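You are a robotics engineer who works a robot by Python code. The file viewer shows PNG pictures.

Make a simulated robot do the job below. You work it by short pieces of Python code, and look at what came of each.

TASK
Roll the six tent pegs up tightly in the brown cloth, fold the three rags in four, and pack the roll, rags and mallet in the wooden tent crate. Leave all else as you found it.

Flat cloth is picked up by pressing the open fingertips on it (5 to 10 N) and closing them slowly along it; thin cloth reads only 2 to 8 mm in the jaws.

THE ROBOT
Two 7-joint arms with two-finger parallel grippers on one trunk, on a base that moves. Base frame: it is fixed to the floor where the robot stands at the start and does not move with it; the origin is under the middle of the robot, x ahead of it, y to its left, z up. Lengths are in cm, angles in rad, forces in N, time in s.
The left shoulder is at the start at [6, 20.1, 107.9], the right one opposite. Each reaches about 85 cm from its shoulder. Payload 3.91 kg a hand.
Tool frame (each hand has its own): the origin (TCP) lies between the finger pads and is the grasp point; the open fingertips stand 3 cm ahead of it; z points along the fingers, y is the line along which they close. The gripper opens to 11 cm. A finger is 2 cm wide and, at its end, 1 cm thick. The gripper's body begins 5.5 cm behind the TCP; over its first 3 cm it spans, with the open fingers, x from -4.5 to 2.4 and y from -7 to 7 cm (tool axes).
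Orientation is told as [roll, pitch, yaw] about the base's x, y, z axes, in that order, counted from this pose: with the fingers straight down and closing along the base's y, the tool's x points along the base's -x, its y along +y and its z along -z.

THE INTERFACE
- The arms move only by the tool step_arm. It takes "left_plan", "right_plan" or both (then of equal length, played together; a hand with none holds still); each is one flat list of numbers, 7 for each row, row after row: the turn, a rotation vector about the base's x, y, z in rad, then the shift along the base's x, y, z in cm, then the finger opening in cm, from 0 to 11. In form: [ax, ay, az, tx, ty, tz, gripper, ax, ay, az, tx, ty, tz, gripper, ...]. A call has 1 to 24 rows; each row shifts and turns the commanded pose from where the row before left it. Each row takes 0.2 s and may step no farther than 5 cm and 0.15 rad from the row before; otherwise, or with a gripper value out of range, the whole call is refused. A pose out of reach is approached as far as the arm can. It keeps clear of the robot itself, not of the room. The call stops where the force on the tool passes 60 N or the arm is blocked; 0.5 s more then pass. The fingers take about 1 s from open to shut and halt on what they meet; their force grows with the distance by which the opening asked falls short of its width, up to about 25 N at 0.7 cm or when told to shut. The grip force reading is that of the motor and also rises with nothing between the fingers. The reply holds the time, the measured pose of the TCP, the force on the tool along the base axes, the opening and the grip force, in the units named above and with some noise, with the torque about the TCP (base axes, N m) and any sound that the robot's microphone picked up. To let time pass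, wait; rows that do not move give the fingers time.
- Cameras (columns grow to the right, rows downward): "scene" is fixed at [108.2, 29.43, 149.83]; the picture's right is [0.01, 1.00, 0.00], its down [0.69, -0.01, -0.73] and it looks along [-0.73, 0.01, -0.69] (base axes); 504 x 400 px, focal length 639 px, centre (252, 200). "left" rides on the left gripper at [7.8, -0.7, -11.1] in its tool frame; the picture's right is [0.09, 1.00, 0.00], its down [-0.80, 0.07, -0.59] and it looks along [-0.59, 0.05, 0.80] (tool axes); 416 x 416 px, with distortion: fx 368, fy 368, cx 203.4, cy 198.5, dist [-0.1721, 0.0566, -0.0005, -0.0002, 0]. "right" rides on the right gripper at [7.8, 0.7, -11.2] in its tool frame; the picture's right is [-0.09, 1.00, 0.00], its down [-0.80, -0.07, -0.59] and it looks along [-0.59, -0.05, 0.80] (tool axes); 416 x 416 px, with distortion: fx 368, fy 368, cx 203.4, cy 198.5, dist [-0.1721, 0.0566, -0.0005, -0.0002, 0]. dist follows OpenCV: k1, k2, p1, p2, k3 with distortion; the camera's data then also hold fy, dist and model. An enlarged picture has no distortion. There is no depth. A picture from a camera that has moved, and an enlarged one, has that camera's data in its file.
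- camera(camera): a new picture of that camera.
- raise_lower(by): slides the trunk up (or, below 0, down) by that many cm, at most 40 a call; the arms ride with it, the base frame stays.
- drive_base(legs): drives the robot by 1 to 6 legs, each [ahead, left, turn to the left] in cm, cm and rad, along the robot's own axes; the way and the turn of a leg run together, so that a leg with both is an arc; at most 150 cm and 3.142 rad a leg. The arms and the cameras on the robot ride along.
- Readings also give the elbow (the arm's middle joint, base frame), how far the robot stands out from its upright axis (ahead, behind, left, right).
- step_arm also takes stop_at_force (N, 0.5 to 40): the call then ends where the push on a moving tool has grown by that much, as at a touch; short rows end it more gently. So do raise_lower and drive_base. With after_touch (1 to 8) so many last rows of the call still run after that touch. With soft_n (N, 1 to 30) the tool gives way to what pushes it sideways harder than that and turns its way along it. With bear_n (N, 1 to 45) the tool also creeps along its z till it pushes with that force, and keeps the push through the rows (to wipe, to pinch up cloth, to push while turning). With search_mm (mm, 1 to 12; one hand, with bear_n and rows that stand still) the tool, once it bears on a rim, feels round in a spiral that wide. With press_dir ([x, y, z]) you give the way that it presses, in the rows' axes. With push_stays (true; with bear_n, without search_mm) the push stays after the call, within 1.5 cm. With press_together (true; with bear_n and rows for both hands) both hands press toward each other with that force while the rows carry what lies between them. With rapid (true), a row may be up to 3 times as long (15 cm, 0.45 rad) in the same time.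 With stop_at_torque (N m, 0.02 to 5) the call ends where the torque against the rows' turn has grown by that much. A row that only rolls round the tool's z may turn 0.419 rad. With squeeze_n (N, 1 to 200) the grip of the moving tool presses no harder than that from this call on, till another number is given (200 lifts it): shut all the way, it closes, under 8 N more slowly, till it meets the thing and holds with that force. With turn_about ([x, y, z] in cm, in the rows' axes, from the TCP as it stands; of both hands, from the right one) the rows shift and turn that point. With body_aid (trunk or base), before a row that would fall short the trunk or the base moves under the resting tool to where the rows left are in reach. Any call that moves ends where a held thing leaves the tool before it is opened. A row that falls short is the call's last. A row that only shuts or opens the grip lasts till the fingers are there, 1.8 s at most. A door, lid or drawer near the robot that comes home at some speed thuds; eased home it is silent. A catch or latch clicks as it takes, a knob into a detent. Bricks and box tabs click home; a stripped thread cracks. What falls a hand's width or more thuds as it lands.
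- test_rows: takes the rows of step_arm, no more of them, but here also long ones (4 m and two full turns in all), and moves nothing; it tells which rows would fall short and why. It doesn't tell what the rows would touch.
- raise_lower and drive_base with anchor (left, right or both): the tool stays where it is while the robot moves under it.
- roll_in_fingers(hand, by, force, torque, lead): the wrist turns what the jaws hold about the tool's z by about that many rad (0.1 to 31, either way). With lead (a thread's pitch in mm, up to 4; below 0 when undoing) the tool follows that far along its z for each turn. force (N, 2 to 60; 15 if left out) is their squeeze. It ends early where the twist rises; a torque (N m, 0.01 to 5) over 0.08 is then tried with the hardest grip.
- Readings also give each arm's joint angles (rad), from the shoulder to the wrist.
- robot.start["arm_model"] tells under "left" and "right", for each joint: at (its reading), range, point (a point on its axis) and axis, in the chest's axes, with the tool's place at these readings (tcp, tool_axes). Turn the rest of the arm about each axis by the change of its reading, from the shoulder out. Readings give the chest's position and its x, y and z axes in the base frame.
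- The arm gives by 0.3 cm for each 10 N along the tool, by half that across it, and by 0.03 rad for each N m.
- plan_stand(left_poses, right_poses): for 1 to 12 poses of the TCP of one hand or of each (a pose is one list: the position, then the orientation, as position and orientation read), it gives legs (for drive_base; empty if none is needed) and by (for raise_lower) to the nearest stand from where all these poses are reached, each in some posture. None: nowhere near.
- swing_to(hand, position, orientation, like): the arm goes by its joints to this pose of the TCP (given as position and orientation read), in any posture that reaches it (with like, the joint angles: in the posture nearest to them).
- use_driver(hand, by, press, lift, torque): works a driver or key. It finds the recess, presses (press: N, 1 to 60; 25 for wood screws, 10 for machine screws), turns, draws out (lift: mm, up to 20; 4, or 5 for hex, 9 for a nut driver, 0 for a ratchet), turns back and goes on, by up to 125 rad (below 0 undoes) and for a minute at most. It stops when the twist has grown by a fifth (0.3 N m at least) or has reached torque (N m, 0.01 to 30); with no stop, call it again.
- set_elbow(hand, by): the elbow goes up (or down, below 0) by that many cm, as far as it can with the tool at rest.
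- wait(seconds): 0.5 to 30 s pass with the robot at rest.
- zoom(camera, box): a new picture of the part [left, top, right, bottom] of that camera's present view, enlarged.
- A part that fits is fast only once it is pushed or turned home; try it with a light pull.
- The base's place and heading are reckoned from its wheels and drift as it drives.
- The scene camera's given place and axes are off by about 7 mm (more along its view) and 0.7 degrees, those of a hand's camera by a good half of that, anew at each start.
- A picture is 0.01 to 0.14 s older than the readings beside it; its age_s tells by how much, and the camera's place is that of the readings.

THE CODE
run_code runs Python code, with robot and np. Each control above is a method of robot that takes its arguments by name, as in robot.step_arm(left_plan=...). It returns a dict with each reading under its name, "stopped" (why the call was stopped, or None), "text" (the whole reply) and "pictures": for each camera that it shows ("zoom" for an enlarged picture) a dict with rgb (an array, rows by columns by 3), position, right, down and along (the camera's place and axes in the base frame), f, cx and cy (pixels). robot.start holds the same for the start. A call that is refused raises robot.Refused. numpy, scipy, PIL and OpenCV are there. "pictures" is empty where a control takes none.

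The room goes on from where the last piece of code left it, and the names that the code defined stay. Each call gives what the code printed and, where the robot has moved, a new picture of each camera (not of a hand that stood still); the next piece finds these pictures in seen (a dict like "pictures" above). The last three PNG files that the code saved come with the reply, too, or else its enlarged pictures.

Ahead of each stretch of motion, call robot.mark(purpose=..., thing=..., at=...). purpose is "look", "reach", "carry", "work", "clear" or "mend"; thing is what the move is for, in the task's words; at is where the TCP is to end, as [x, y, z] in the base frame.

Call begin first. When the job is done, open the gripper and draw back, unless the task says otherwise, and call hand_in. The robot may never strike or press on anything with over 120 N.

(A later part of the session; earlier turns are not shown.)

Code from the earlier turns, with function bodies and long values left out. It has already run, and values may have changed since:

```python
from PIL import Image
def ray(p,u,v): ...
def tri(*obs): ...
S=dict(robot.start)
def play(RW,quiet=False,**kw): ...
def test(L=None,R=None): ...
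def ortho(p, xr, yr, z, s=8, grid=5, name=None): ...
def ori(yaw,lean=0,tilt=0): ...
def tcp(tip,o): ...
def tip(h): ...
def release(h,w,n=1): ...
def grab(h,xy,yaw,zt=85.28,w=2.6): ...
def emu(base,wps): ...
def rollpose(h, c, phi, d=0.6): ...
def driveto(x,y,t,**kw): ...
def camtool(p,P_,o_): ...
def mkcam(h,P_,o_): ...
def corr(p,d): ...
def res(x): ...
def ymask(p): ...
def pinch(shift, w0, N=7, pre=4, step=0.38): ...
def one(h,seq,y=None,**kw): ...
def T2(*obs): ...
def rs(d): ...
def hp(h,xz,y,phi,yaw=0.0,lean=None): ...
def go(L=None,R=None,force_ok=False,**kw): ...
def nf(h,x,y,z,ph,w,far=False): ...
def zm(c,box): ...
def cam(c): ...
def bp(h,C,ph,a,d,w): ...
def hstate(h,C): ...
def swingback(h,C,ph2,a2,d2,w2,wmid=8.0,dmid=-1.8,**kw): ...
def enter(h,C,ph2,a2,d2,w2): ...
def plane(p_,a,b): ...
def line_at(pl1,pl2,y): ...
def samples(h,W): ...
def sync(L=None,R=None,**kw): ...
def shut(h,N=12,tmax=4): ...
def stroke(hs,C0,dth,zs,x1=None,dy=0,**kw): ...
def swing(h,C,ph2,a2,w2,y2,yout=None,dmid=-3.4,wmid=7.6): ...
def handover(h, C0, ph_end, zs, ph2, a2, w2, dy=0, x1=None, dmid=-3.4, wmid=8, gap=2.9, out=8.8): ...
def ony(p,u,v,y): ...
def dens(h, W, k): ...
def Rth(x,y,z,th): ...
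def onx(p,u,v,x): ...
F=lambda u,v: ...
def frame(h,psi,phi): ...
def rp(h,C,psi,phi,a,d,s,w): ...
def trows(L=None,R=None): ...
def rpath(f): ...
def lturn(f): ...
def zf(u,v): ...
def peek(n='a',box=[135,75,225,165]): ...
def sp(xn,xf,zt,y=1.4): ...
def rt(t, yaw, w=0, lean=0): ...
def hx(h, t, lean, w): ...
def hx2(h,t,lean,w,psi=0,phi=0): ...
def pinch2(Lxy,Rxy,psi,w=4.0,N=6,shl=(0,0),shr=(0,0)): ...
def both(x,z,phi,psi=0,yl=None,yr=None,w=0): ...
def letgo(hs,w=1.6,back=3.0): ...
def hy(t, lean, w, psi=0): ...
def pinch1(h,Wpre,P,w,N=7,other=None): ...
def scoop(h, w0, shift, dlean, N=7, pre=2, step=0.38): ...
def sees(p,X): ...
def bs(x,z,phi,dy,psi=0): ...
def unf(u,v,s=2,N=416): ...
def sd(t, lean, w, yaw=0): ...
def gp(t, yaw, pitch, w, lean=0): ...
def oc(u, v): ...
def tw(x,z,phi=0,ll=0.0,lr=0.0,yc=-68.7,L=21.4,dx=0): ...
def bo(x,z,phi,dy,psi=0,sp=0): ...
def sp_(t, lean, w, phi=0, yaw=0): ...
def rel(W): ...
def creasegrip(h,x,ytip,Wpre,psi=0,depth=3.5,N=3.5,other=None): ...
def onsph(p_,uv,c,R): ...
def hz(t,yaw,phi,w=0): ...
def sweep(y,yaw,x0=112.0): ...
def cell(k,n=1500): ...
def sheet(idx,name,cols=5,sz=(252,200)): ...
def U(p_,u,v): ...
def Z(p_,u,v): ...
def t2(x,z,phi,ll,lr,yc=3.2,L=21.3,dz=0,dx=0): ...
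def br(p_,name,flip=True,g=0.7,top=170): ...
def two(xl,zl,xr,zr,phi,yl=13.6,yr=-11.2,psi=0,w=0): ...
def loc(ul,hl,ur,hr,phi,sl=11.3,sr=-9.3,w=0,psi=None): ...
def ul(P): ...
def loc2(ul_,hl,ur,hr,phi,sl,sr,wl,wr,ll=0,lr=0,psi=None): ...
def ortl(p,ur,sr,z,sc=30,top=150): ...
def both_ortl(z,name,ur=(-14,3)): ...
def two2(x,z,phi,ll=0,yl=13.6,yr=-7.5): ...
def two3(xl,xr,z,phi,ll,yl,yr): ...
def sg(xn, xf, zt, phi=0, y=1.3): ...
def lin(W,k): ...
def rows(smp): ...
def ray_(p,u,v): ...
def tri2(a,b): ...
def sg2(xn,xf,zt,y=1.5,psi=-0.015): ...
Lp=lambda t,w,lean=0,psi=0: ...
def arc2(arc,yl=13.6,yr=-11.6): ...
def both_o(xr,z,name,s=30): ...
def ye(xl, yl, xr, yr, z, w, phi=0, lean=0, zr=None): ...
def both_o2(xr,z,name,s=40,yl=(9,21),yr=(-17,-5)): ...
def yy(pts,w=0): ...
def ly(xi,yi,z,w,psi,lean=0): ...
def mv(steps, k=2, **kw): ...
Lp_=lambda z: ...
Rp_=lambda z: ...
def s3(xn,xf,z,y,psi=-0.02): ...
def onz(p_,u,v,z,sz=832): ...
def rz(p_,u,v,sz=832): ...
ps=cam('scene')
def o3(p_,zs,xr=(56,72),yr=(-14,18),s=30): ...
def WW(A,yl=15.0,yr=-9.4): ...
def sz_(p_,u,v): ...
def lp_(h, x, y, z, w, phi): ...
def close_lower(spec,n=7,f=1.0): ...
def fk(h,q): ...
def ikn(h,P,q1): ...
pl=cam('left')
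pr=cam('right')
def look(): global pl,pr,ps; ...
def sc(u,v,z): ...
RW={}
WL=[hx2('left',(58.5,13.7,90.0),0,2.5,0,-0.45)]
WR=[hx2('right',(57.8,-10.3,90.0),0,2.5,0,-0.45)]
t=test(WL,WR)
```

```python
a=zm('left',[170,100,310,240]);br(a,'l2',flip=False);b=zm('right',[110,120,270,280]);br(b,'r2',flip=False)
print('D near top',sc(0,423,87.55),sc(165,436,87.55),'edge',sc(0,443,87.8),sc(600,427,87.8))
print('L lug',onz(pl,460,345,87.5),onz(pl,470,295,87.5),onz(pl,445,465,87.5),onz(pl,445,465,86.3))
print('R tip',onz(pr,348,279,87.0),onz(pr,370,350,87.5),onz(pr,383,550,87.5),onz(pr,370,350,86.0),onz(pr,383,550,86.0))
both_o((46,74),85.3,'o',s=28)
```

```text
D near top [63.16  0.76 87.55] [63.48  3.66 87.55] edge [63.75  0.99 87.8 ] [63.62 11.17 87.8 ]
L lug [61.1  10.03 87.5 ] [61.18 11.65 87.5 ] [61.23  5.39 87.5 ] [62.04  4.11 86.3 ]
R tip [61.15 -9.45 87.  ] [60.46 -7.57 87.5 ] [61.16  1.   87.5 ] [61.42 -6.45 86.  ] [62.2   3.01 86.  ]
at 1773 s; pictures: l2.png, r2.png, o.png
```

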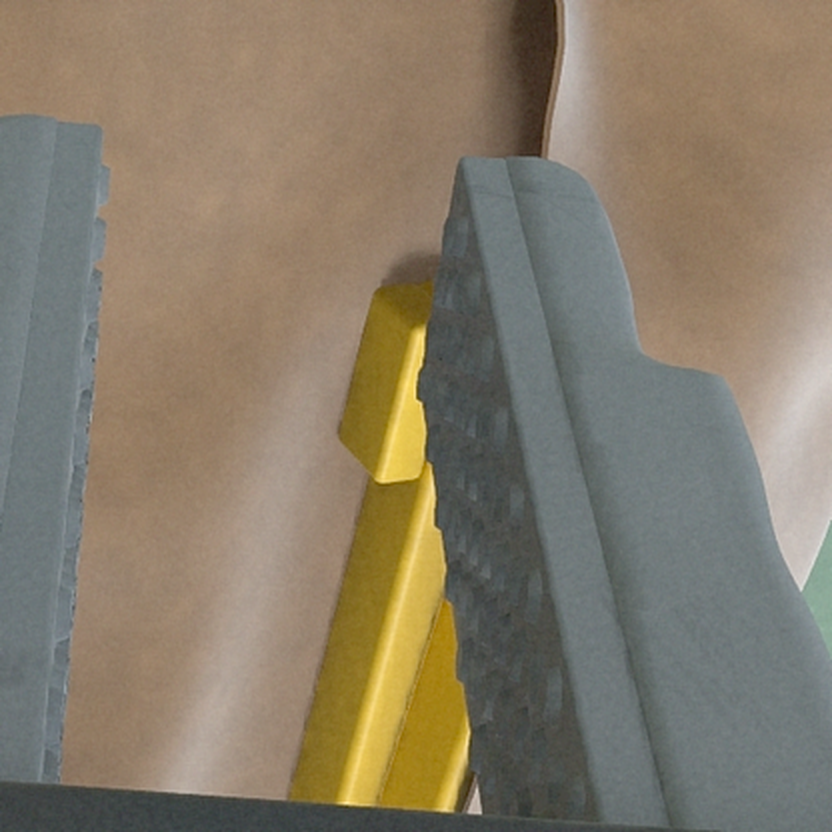

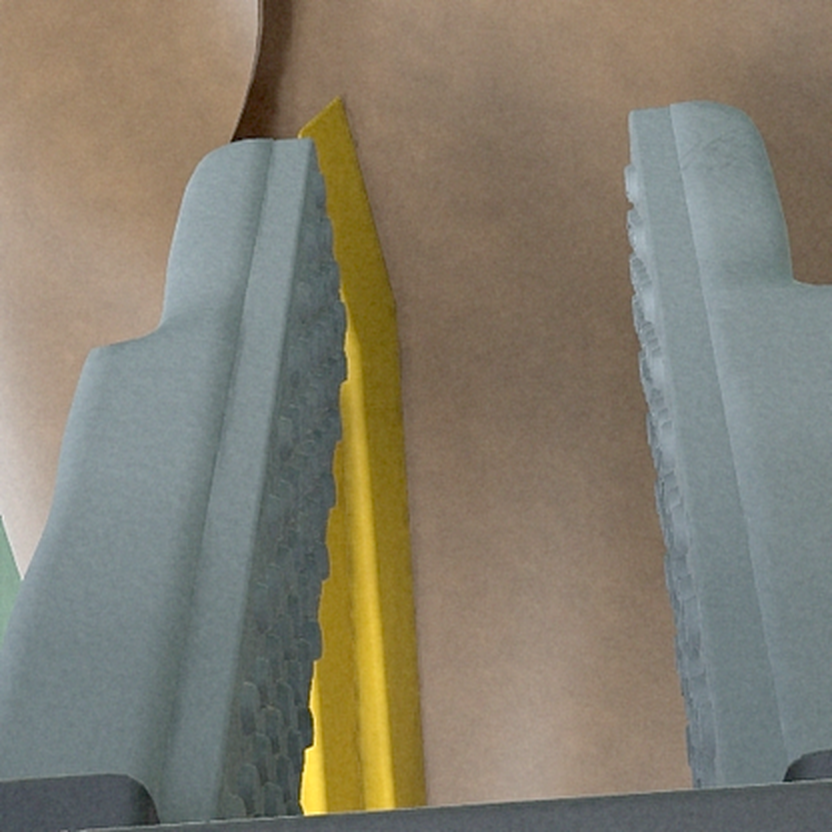

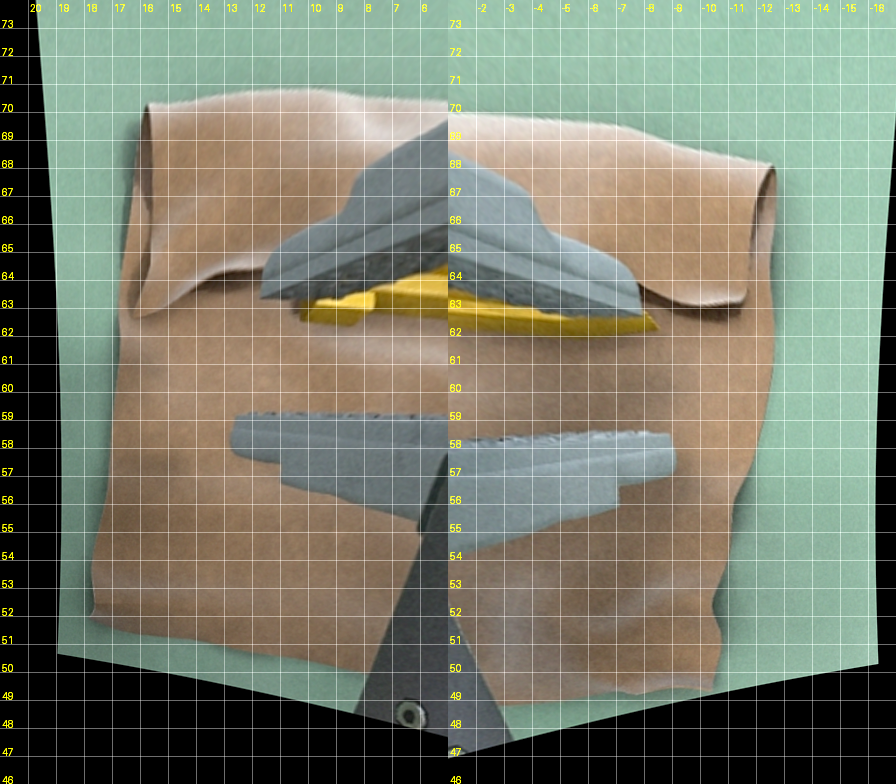

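```python
def plane(p_,uv1,uv2,sz):
    k=p_['rgb'].shape[1]/sz
    o,d1=ray(p_,uv1[0]*k,uv1[1]*k);o,d2=ray(p_,uv2[0]*k,uv2[1]*k)
    n=np.cross(d1,d2);n/=np.linalg.norm(n);return n,n@o
def inter(P1,P2,y):
    A=np.array([[P1[0][0],P1[0][2]],[P2[0][0],P2[0][2]]]);b=np.array([P1[1]-P1[0][1]*y,P2[1]-P2[0][1]*y]);return np.round(np.linalg.solve(A,b),2)
Ps=plane(ps,(0,423),(165,436),1100)
for nm,P in [('L near-bottom',plane(a,(368,485),(290,797),832)),('L highlight',plane(a,(425,500),(345,803),832)),('L second edge',plane(a,(440,605),(378,805),832)),('L third',plane(a,(468,735),(445,810),832)),
             ('R outline',plane(b,(398,320),(425,805),832)),('R highlight',plane(b,(352,380),(380,808),832)),('R second',plane(b,(316,690),(312,810),832))]:
    print(nm,[inter(Ps,P,y).tolist() for y in (0,3)])
c=zm('scene',[0,320,60,368]);br(c,'z2',flip=False,top=200)
```

```text
L near-bottom [[61.88, 85.75], [62.18, 85.7]]
L highlight [[62.28, 86.36], [62.58, 86.3]]
L second edge [[62.46, 86.62], [62.8, 86.63]]
L third [[62.95, 87.36], [63.26, 87.32]]
R outline [[61.99, 85.92], [62.29, 85.86]]
R highlight [[62.4, 86.53], [62.71, 86.5]]
R second [[62.89, 87.27], [63.37, 87.48]]
at 1773 s; pictures: z2.png
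```

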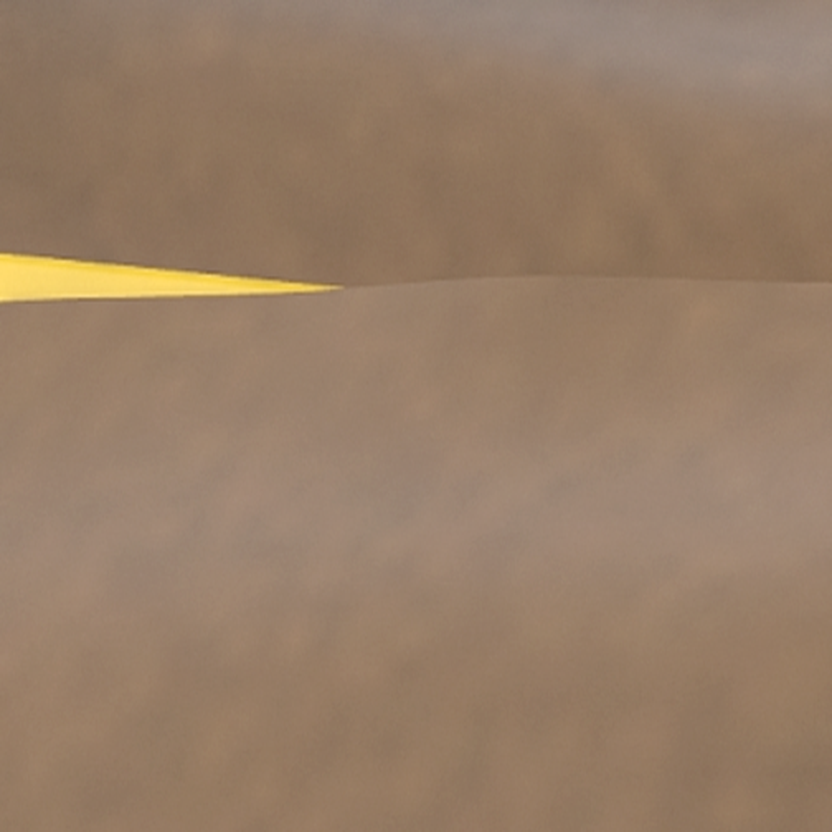

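```python
robot.mark(purpose='reach',thing='brown cloth, near corner and peg bundle',at=[66.4,1.3,88.6])
ps_=-0.06
WL=[hx2('left',(54.0,14.2,90),0,4.2,ps_,-0.1),hx2('left',(52.4,14.3,87.5),0,4.2,ps_,0),hx2('left',(52.4,14.3,86.0),0,4.2,ps_,0)]
WR=[hx2('right',(62.0,-5,93.5),0,7,ps_,-0.15),hx2('right',(66.4,1.3,92.5),0,9.6,ps_,0),hx2('right',(66.4,1.3,89.0),0,9.6,ps_,0)]
t=test(WL,WR)
if 'every row is in reach' in t['text']:
    go(WL,WR,v=2.0,w=0.1,squeeze_n=200)
look()
```

```text
every row is in reach
left p [52.44, 14.31, 88.98] o [-0.005, 0.0, -1.635] F [0.3, 1.0, 0.1] w 4.15 gf 0.0
right p [66.38, 1.27, 92.03] o [0.003, -0.005, 1.506] F [0.2, -0.1, -0.7] w 9.45 gf 0.1
  > left joints allow a turn about the tool's z of: [2.793, -3.84]
  > right joints allow a turn about the tool's z of: [1.745, -4.712]
  > stops so far: 2, the hardest at 65 N
[52.425 14.311 85.98 ] [66.372  1.286 89.03 ]
at 1777 s; pictures: scene, right, left, l.png, r.png, z.png
```

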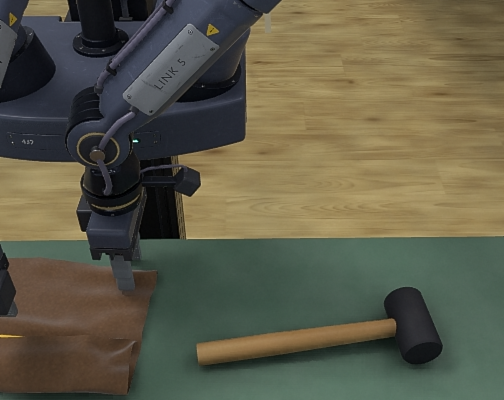

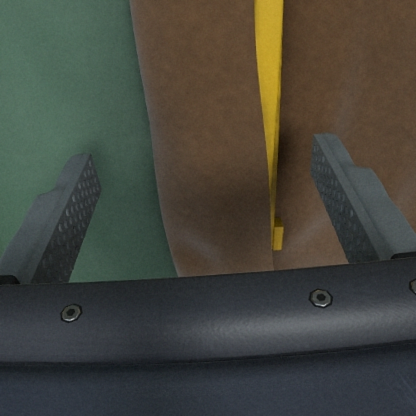

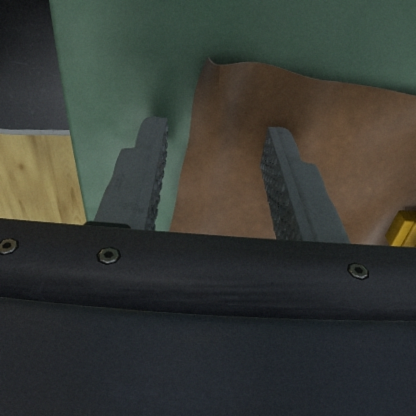

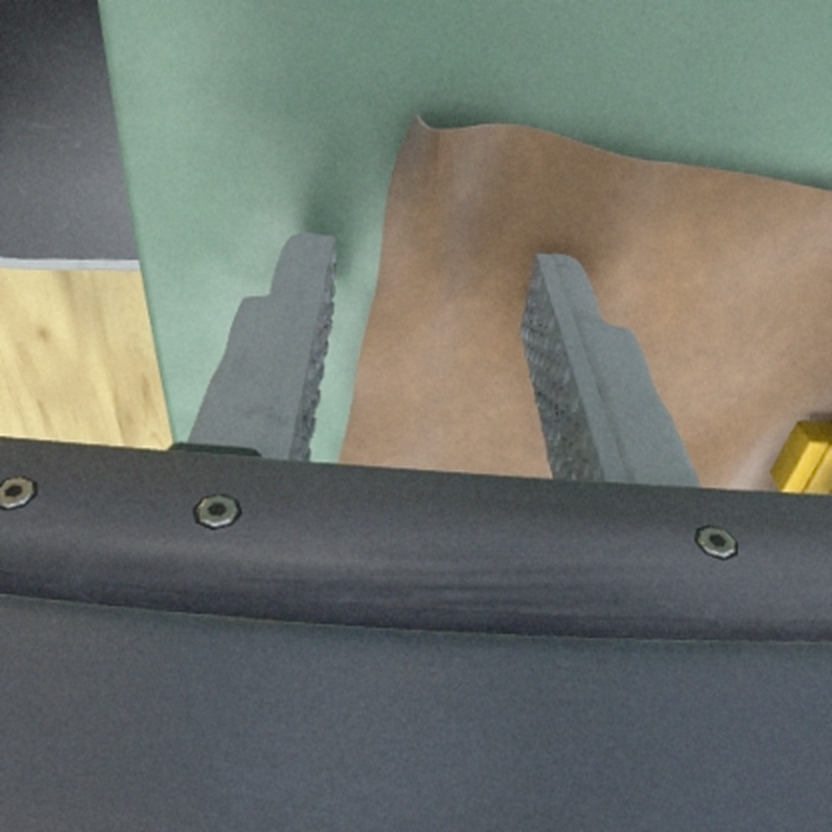

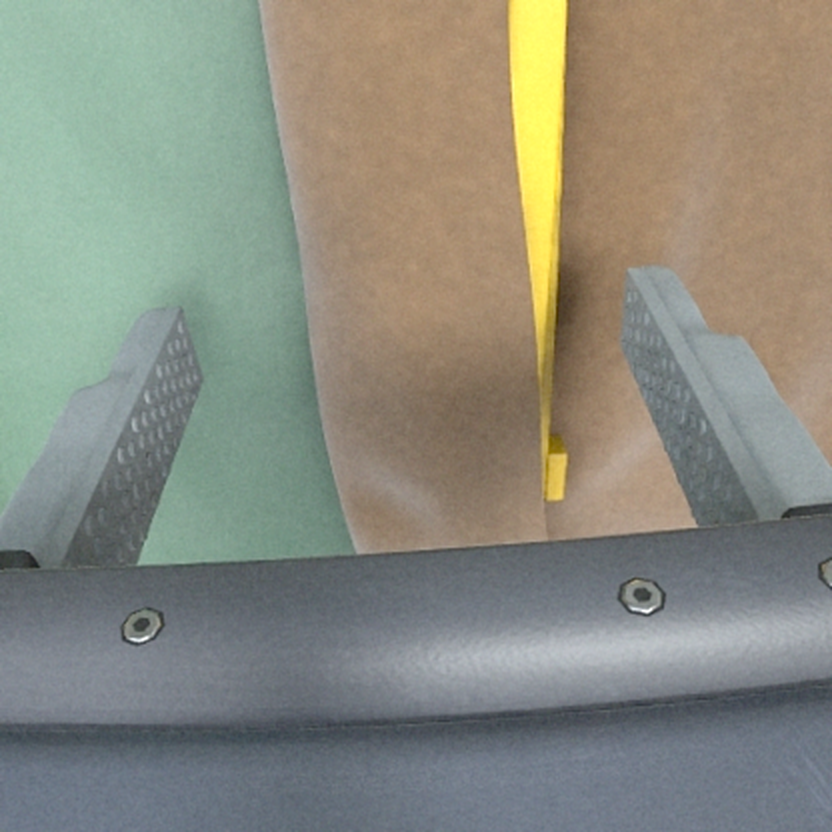

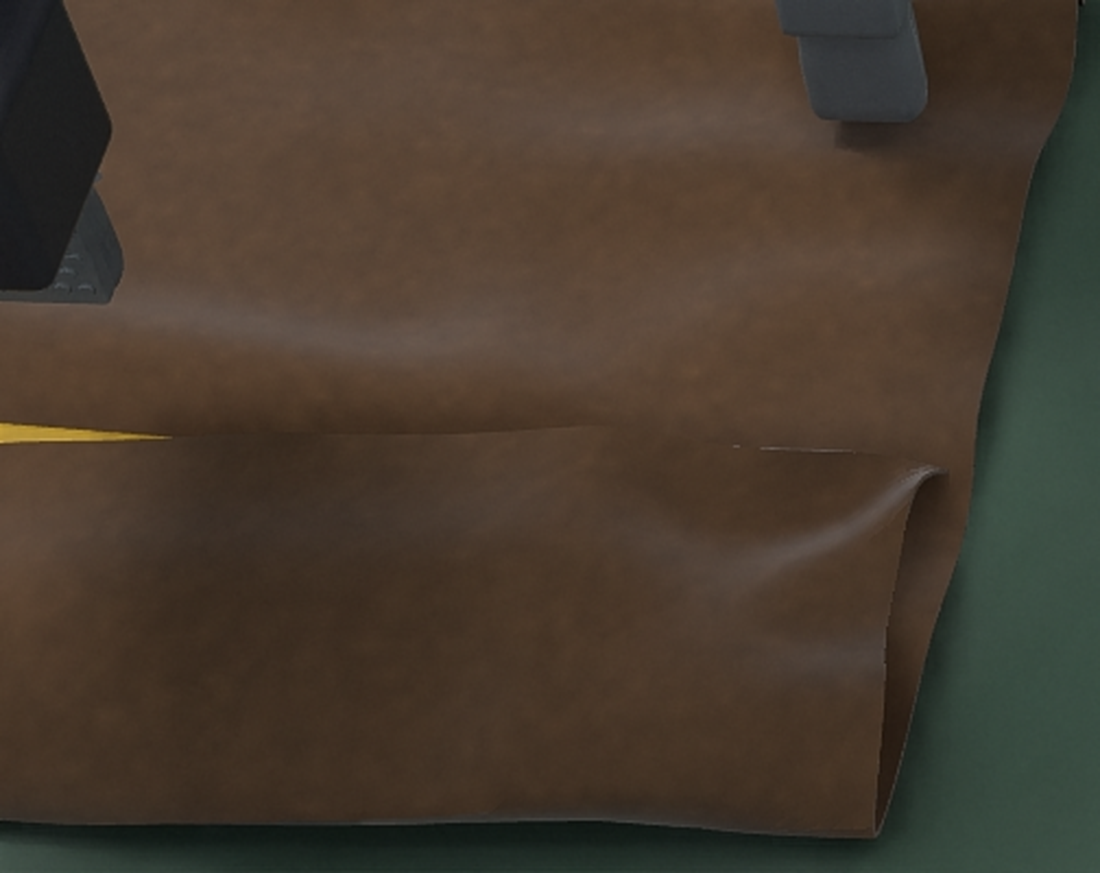

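```python
ims=[np.array(ortho(pr,(58,74),(-8,14),z_,s=36,grid=1)) for z_ in (87.5,86.3)]
Image.fromarray((255*np.clip(np.vstack(ims)/200,0,1)**0.8).astype('u1')).save('o.png')
```

```text
at 1777 s; pictures: o.png
```

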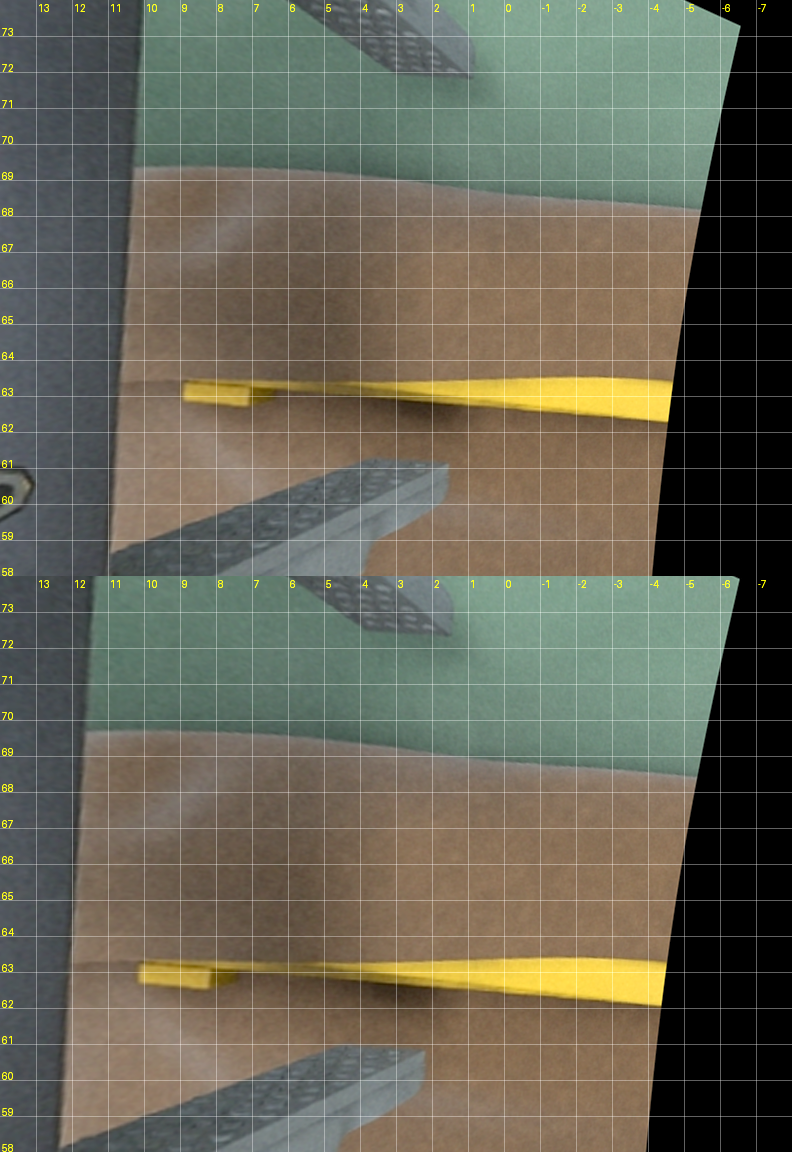

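```python
robot.mark(purpose='reach',thing='brown cloth, near right corner',at=[50.4,-7.5,89.2])
WR=[hx2('right',(62,-2,91.0),0,7.5,ps_,0),hx2('right',(52,-7.2,90.0),0,4.2,ps_,0),hx2('right',(50.4,-7.5,87.2),0,4.2,ps_,0)]
t=test(None,WR)
if 'every row is in reach' in t['text']:
    go(None,WR,v=2.5,w=0.1)
look()
both_o((45,60),85.25,'o',s=32)
```

```text
every row is in reach
right p [50.31, -7.62, 90.25] o [-0.002, 0.0, 1.511] F [0.1, 0.0, -0.7] w 4.23 gf 0.1
  > right joints allow a turn about the tool's z of: [2.269, -4.538]
  > stops so far: 2, the hardest at 65 N
[52.415 14.241 86.04 ] [50.316 -7.62  87.25 ]
at 1779 s; pictures: scene, right, r.png, z.png, o.png
```

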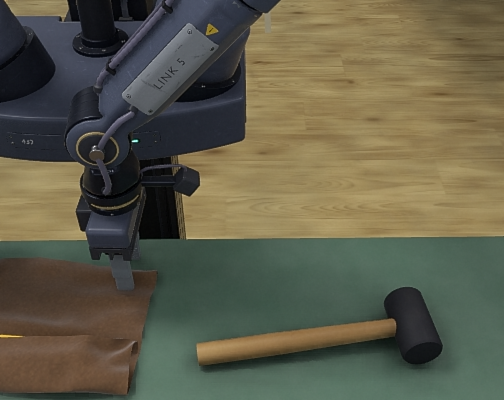

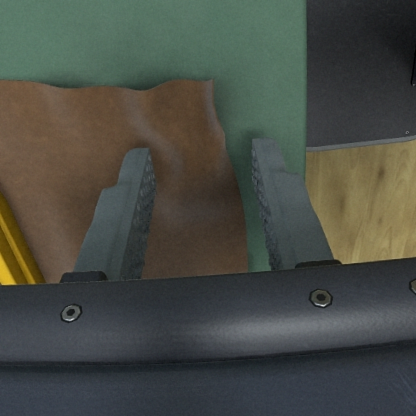

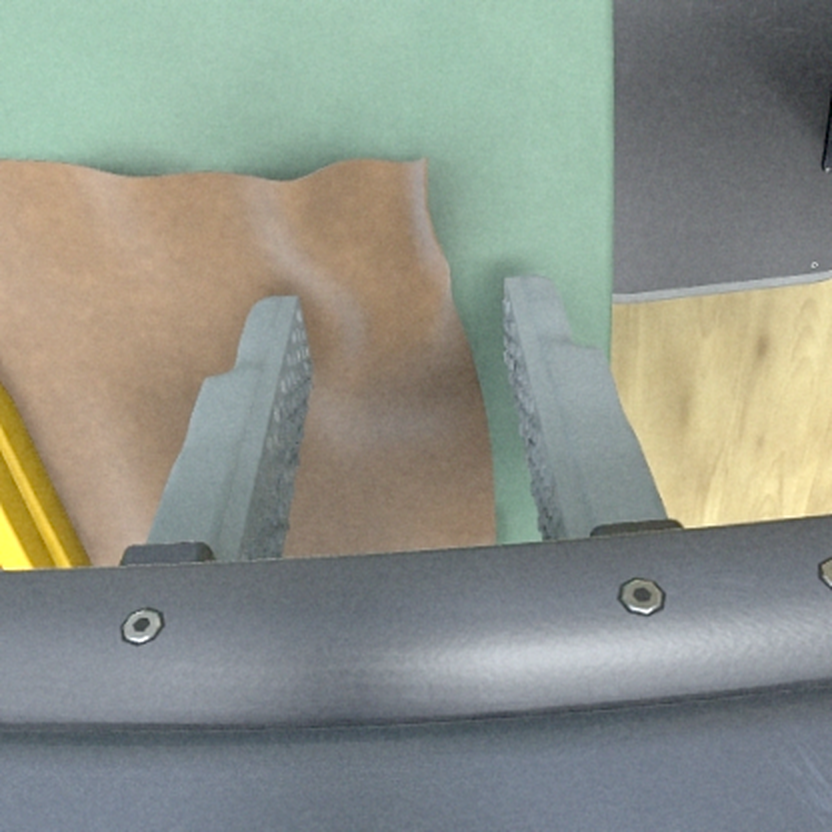

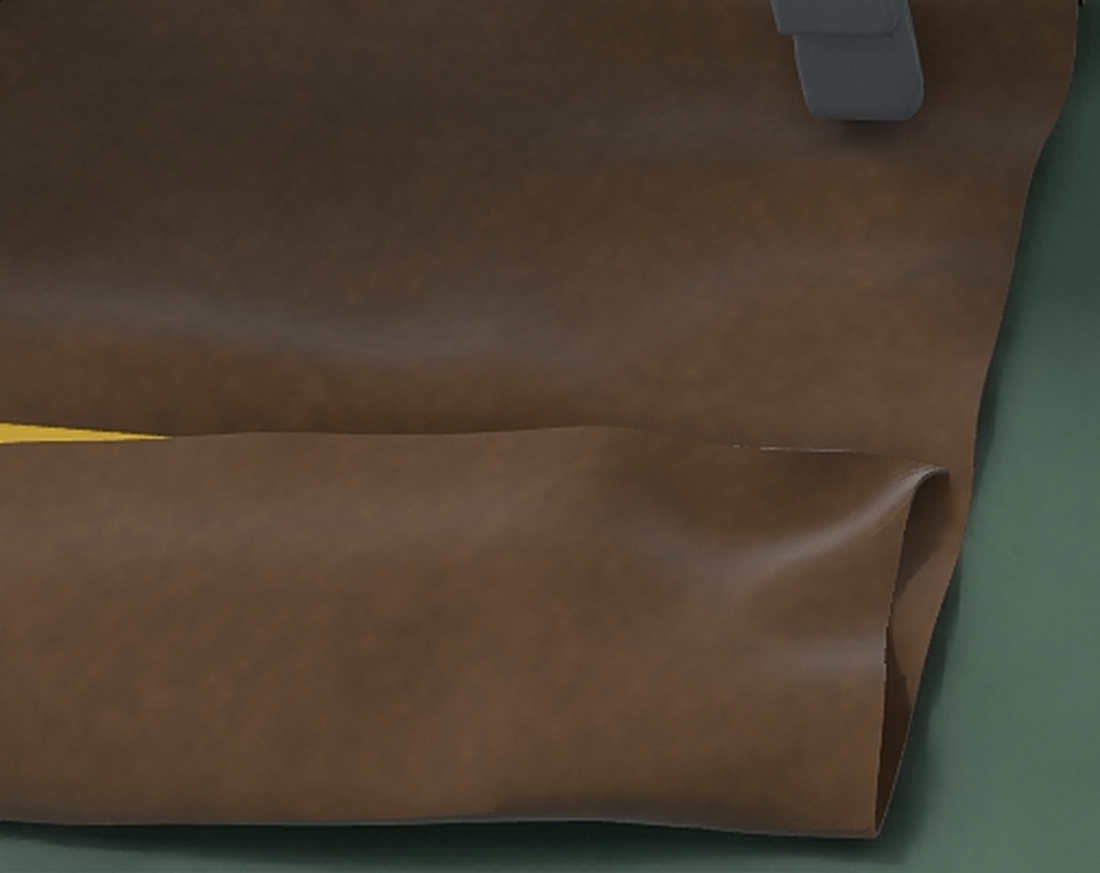

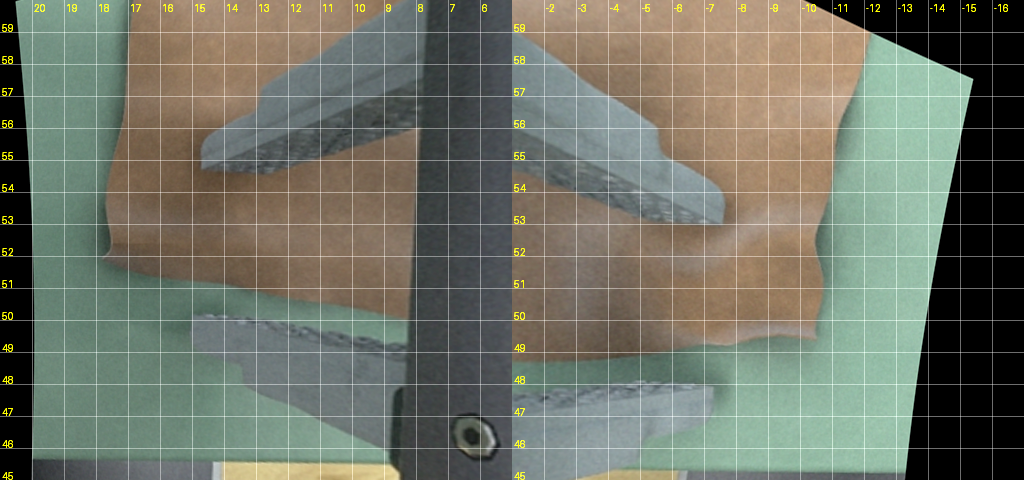

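```python
robot.mark(purpose='reach',thing='brown cloth, near corners',at=[54.4,14.2,88.2])
go([hx2('left',(52.35,14.3,85.8),0,4.2,ps_,0)],[hx2('right',(50.35,-7.6,85.85),0,4.2,ps_,0)],v=1.0,quiet=True)
go([hx2('left',(52.35,14.3,85.15),0,4.2,ps_,0)],[hx2('right',(50.35,-7.6,85.15),0,4.2,ps_,0)],v=0.4,stop_at_force=3,quiet=True)
print(tip('left'),tip('right'))
r=pinch({'left':(2.1,-0.12),'right':(2.1,-0.12)},4.2,N=6,pre=3)
if min(S['left_grasp_force'],S['right_grasp_force'])<12: r=play({'left':[[0]*7],'right':[[0]*7]},squeeze_n=20)
look()
```

```text
[52.241 14.275 85.16 ] [50.366 -7.644 85.2  ]
left p [54.32, 14.16, 88.14] o [-0.002, 0.003, -1.635] F [-0.8, 1.2, 5.3] w 0.23 gf 10.7
right p [52.43, -7.65, 88.1] o [0.002, 0.007, 1.506] F [-1.0, -0.2, 4.5] w 0.26 gf 9.3
  > left joints allow a turn about the tool's z of: [2.793, -4.363]
  > right joints allow a turn about the tool's z of: [2.269, -4.538]
  > stops so far: 2, the hardest at 65 N
left p [54.37, 14.19, 88.13] o [-0.002, 0.003, -1.635] F [-1.2, 0.3, 7.8] w 0.2 gf 25.1
right p [52.41, -7.68, 88.1] o [0.002, 0.005, 1.515] F [0.0, 0.8, 4.5] w 0.23 gf 24.9
  > left joints allow a turn about the tool's z of: [2.793, -4.363]
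  > right joints allow a turn about the tool's z of: [2.269, -4.538]
  > stops so far: 2, the hardest at 65 N
[54.365 14.199 85.13 ] [52.403 -7.695 85.1  ]
at 1785 s; pictures: scene, right, left, l.png, r.png, z.png
```

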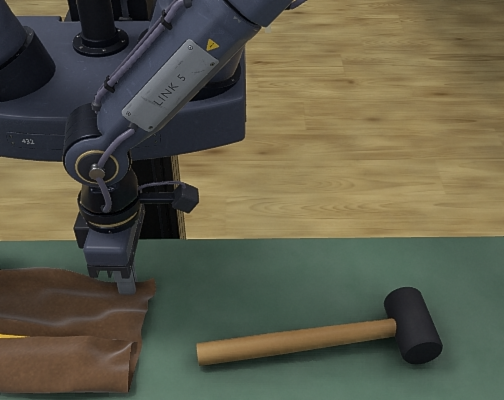

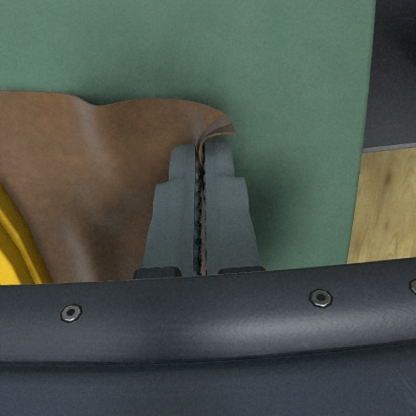

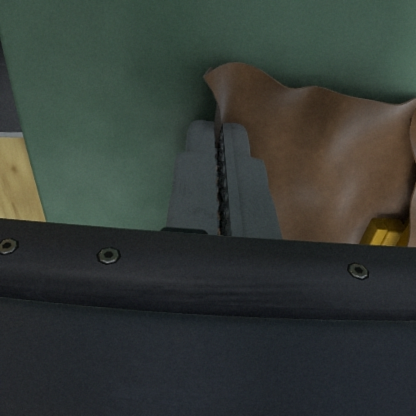

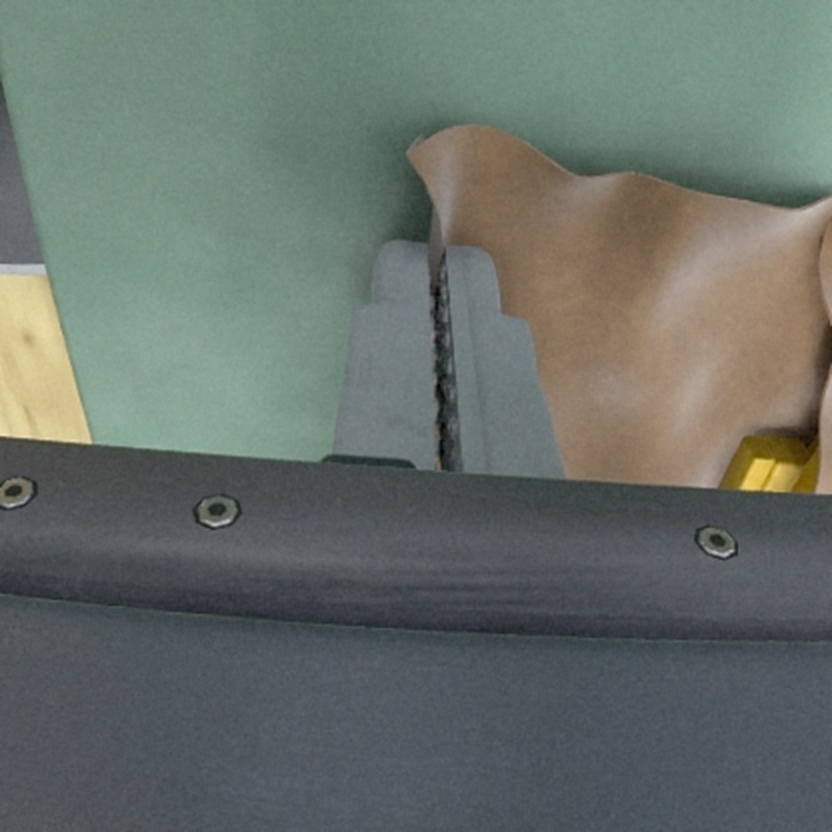

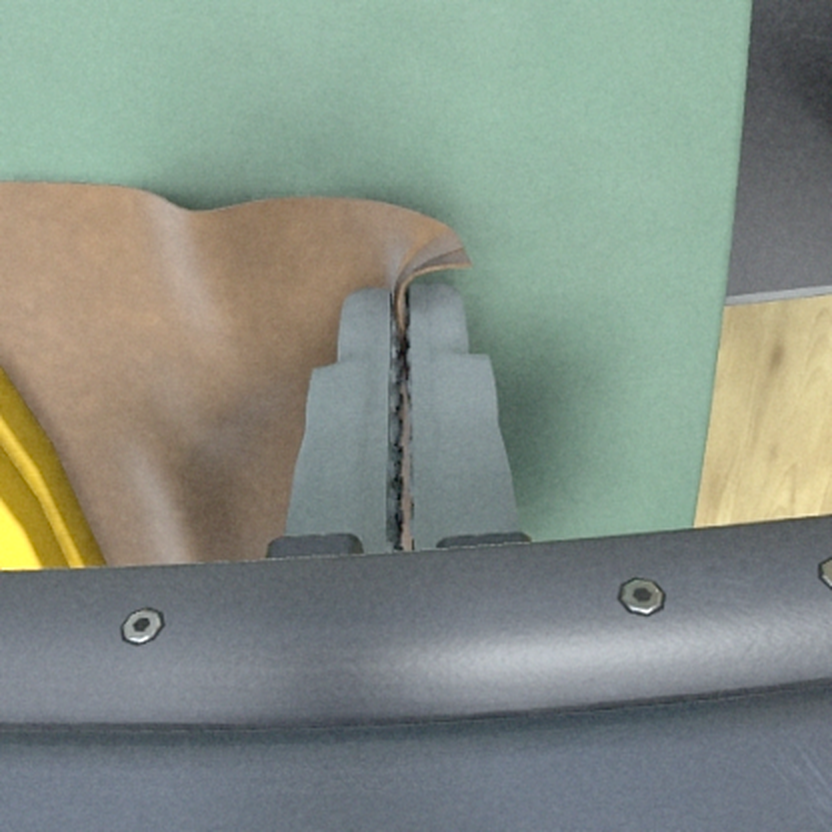

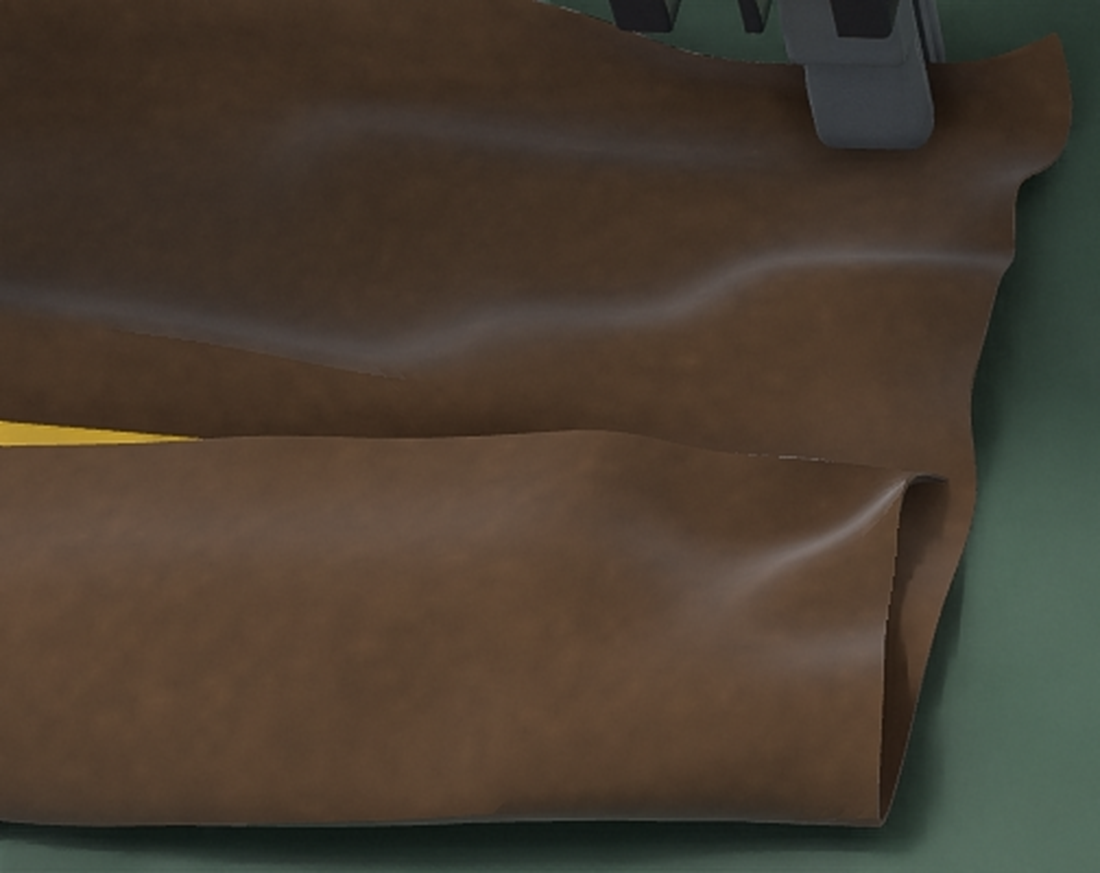

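```python
robot.mark(purpose='work',thing='brown cloth, tail over the pegs',at=[62.0,13.8,98.3])
def TP(A,sp=0.15):
    WL,WR=[],[]
    for a_ in A:
        s,z,ph=a_[:3];dl,dr=(a_[3],a_[4]) if len(a_)>3 else (0,0)
        WL.append(hx2('left',(63.65+s+dl,14.2+sp-0.065*(s+9.3),z),0,0,ps_,ph))
        WR.append(hx2('right',(62.15+s+dr,-7.7-sp-0.065*(s+9.75),z),0,0,ps_,ph))
    return WL,WR
WL,WR=TP([(-9.6,87.5,0),(-8.3,91.2,0),(-5.2,94.0,0),(-1.5,95.3,0)])
t=test(WL,WR)
if 'every row is in reach' in t['text']:
    go(WL,WR,v=1.0,w=0.1)
look()
```

```text
every row is in reach
left p [62.15, 13.82, 98.11] o [-0.002, 0.004, -1.627] F [0.3, 0.8, 0.1] w 0.2 gf 25.3
right p [60.73, -8.46, 98.12] o [0.003, -0.002, 1.504] F [0.3, 0.5, -1.2] w 0.23 gf 25.5
  > left joints allow a turn about the tool's z of: [2.618, -4.363]
  > right joints allow a turn about the tool's z of: [2.094, -4.538]
  > stops so far: 2, the hardest at 65 N
[62.145 13.832 95.11 ] [60.721 -8.453 95.12 ]
at 1788 s; pictures: scene, right, left, l.png, r.png, z.png
```

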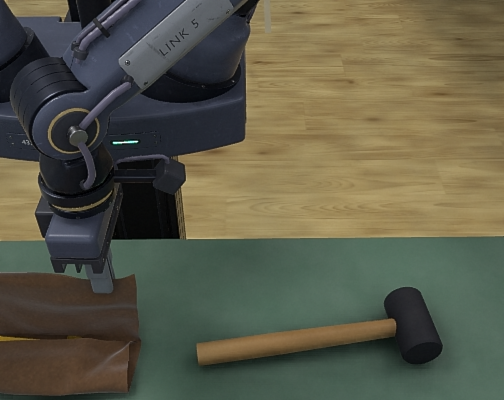

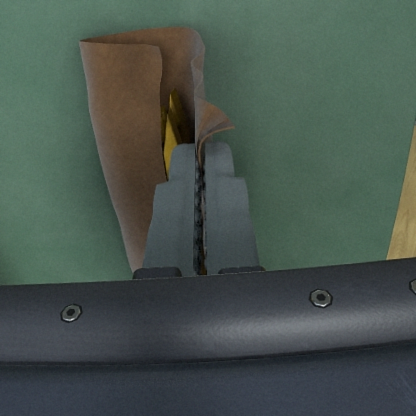

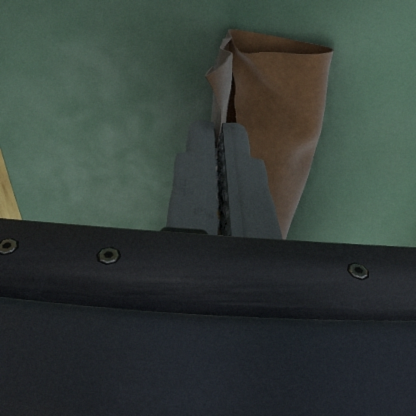

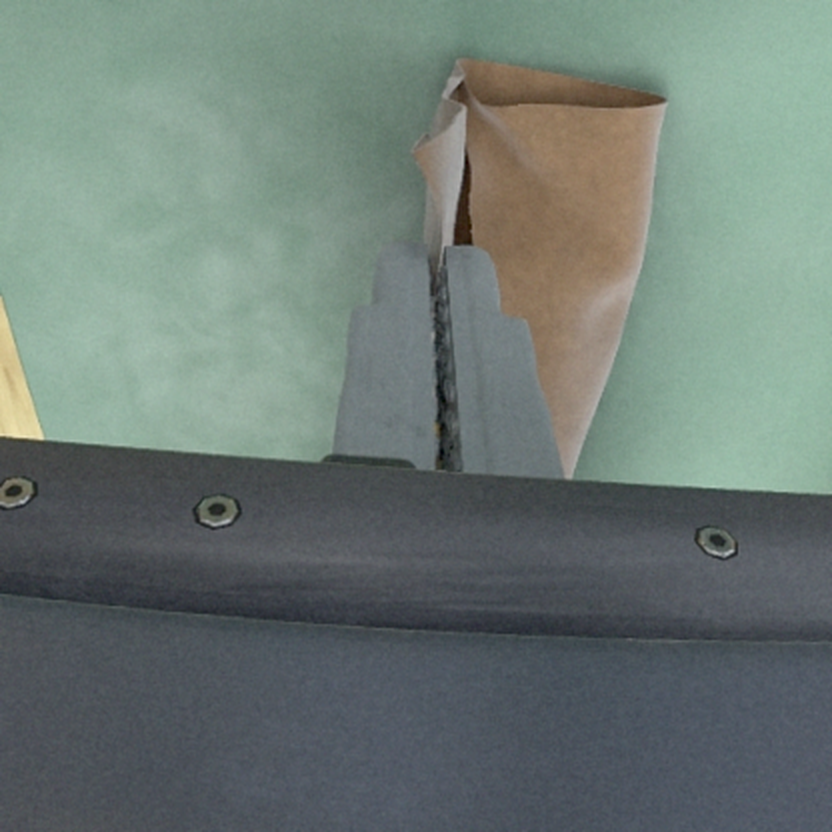

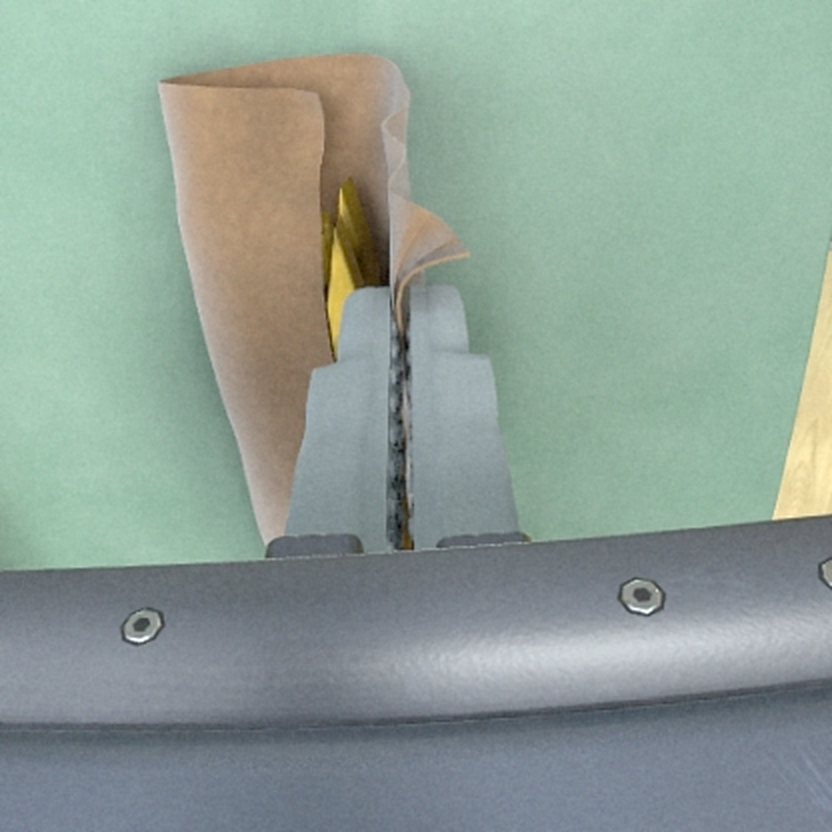

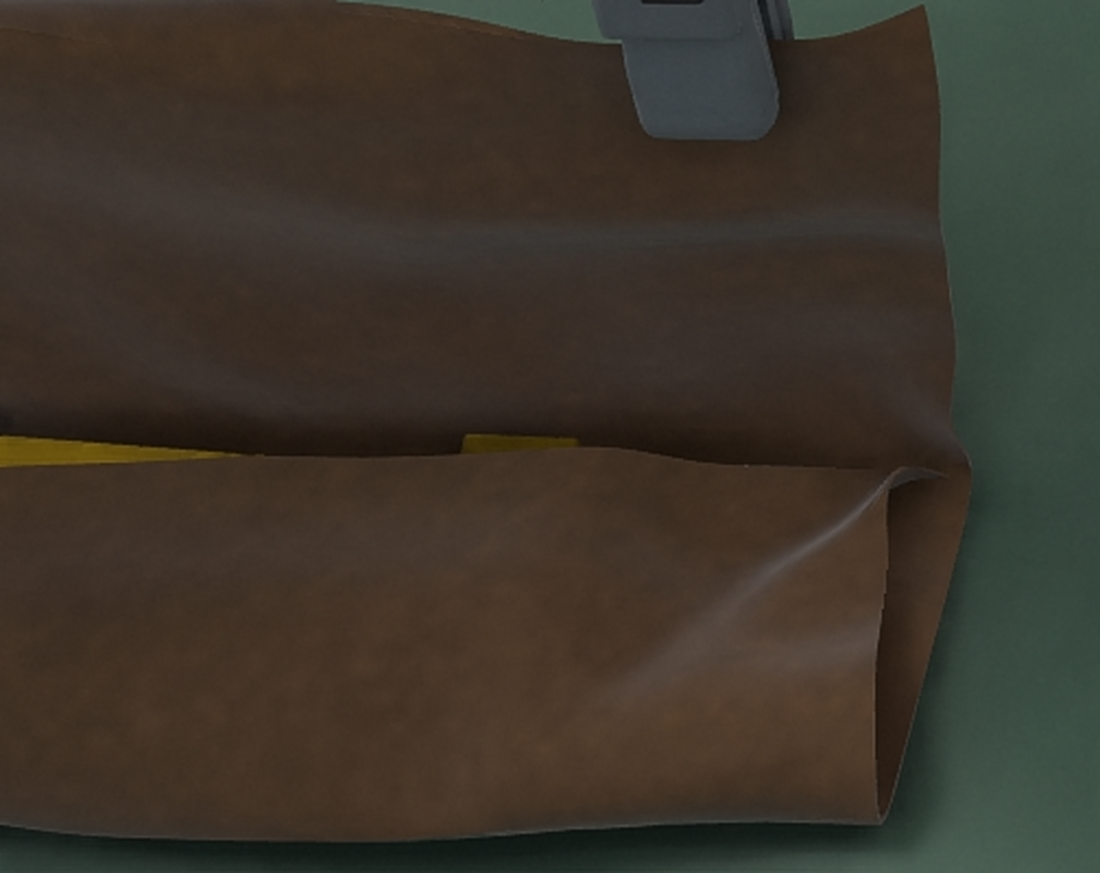

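```python
print('L foot',onz(pl,460,61,85.2),onz(pl,460,61,86),tri(sz_(ps,971,470),rz(pl,460,61)))
print('L bend',tri(sz_(ps,881,822),rz(pl,666,100)))
print('L tab corner',tri(sz_(ps,923,5),rz(pl,415,150)))
print('R foot',onz(pr,375,56,85.2),onz(pr,398,68,85.6),onz(pr,409,92,86.5),'bend',onz(pr,160,82,85.8),'flap',onz(pr,318,92,86),'tip',onz(pr,349,178,85.8),onz(pr,338,218,87))
a=zm('left',[170,10,300,140]);br(a,'l2',flip=False);b=zm('right',[120,10,280,170]);br(b,'r2',flip=False)
```

```text
L foot [63.06 16.68 85.2 ] [63.01 16.83 86.  ] (array([63.039, 16.973, 85.577]), [0.22, 0.22])
L bend (array([69.813, 16.171, 85.444]), [0.25, 0.25])
L tab corner (array([61.646, 17.396, 96.461]), [0.14, 0.14])
R foot [ 61.01 -12.15  85.2 ] [ 60.35 -11.75  85.6 ] [ 60.11 -11.19  86.5 ] bend [ 67.66 -12.71  85.8 ] flap [ 62.86 -11.53  86.  ] tip [62.49 -8.58 85.8 ] [62.94 -7.75 87.  ]
at 1788 s; pictures: l2.png, r2.png
```

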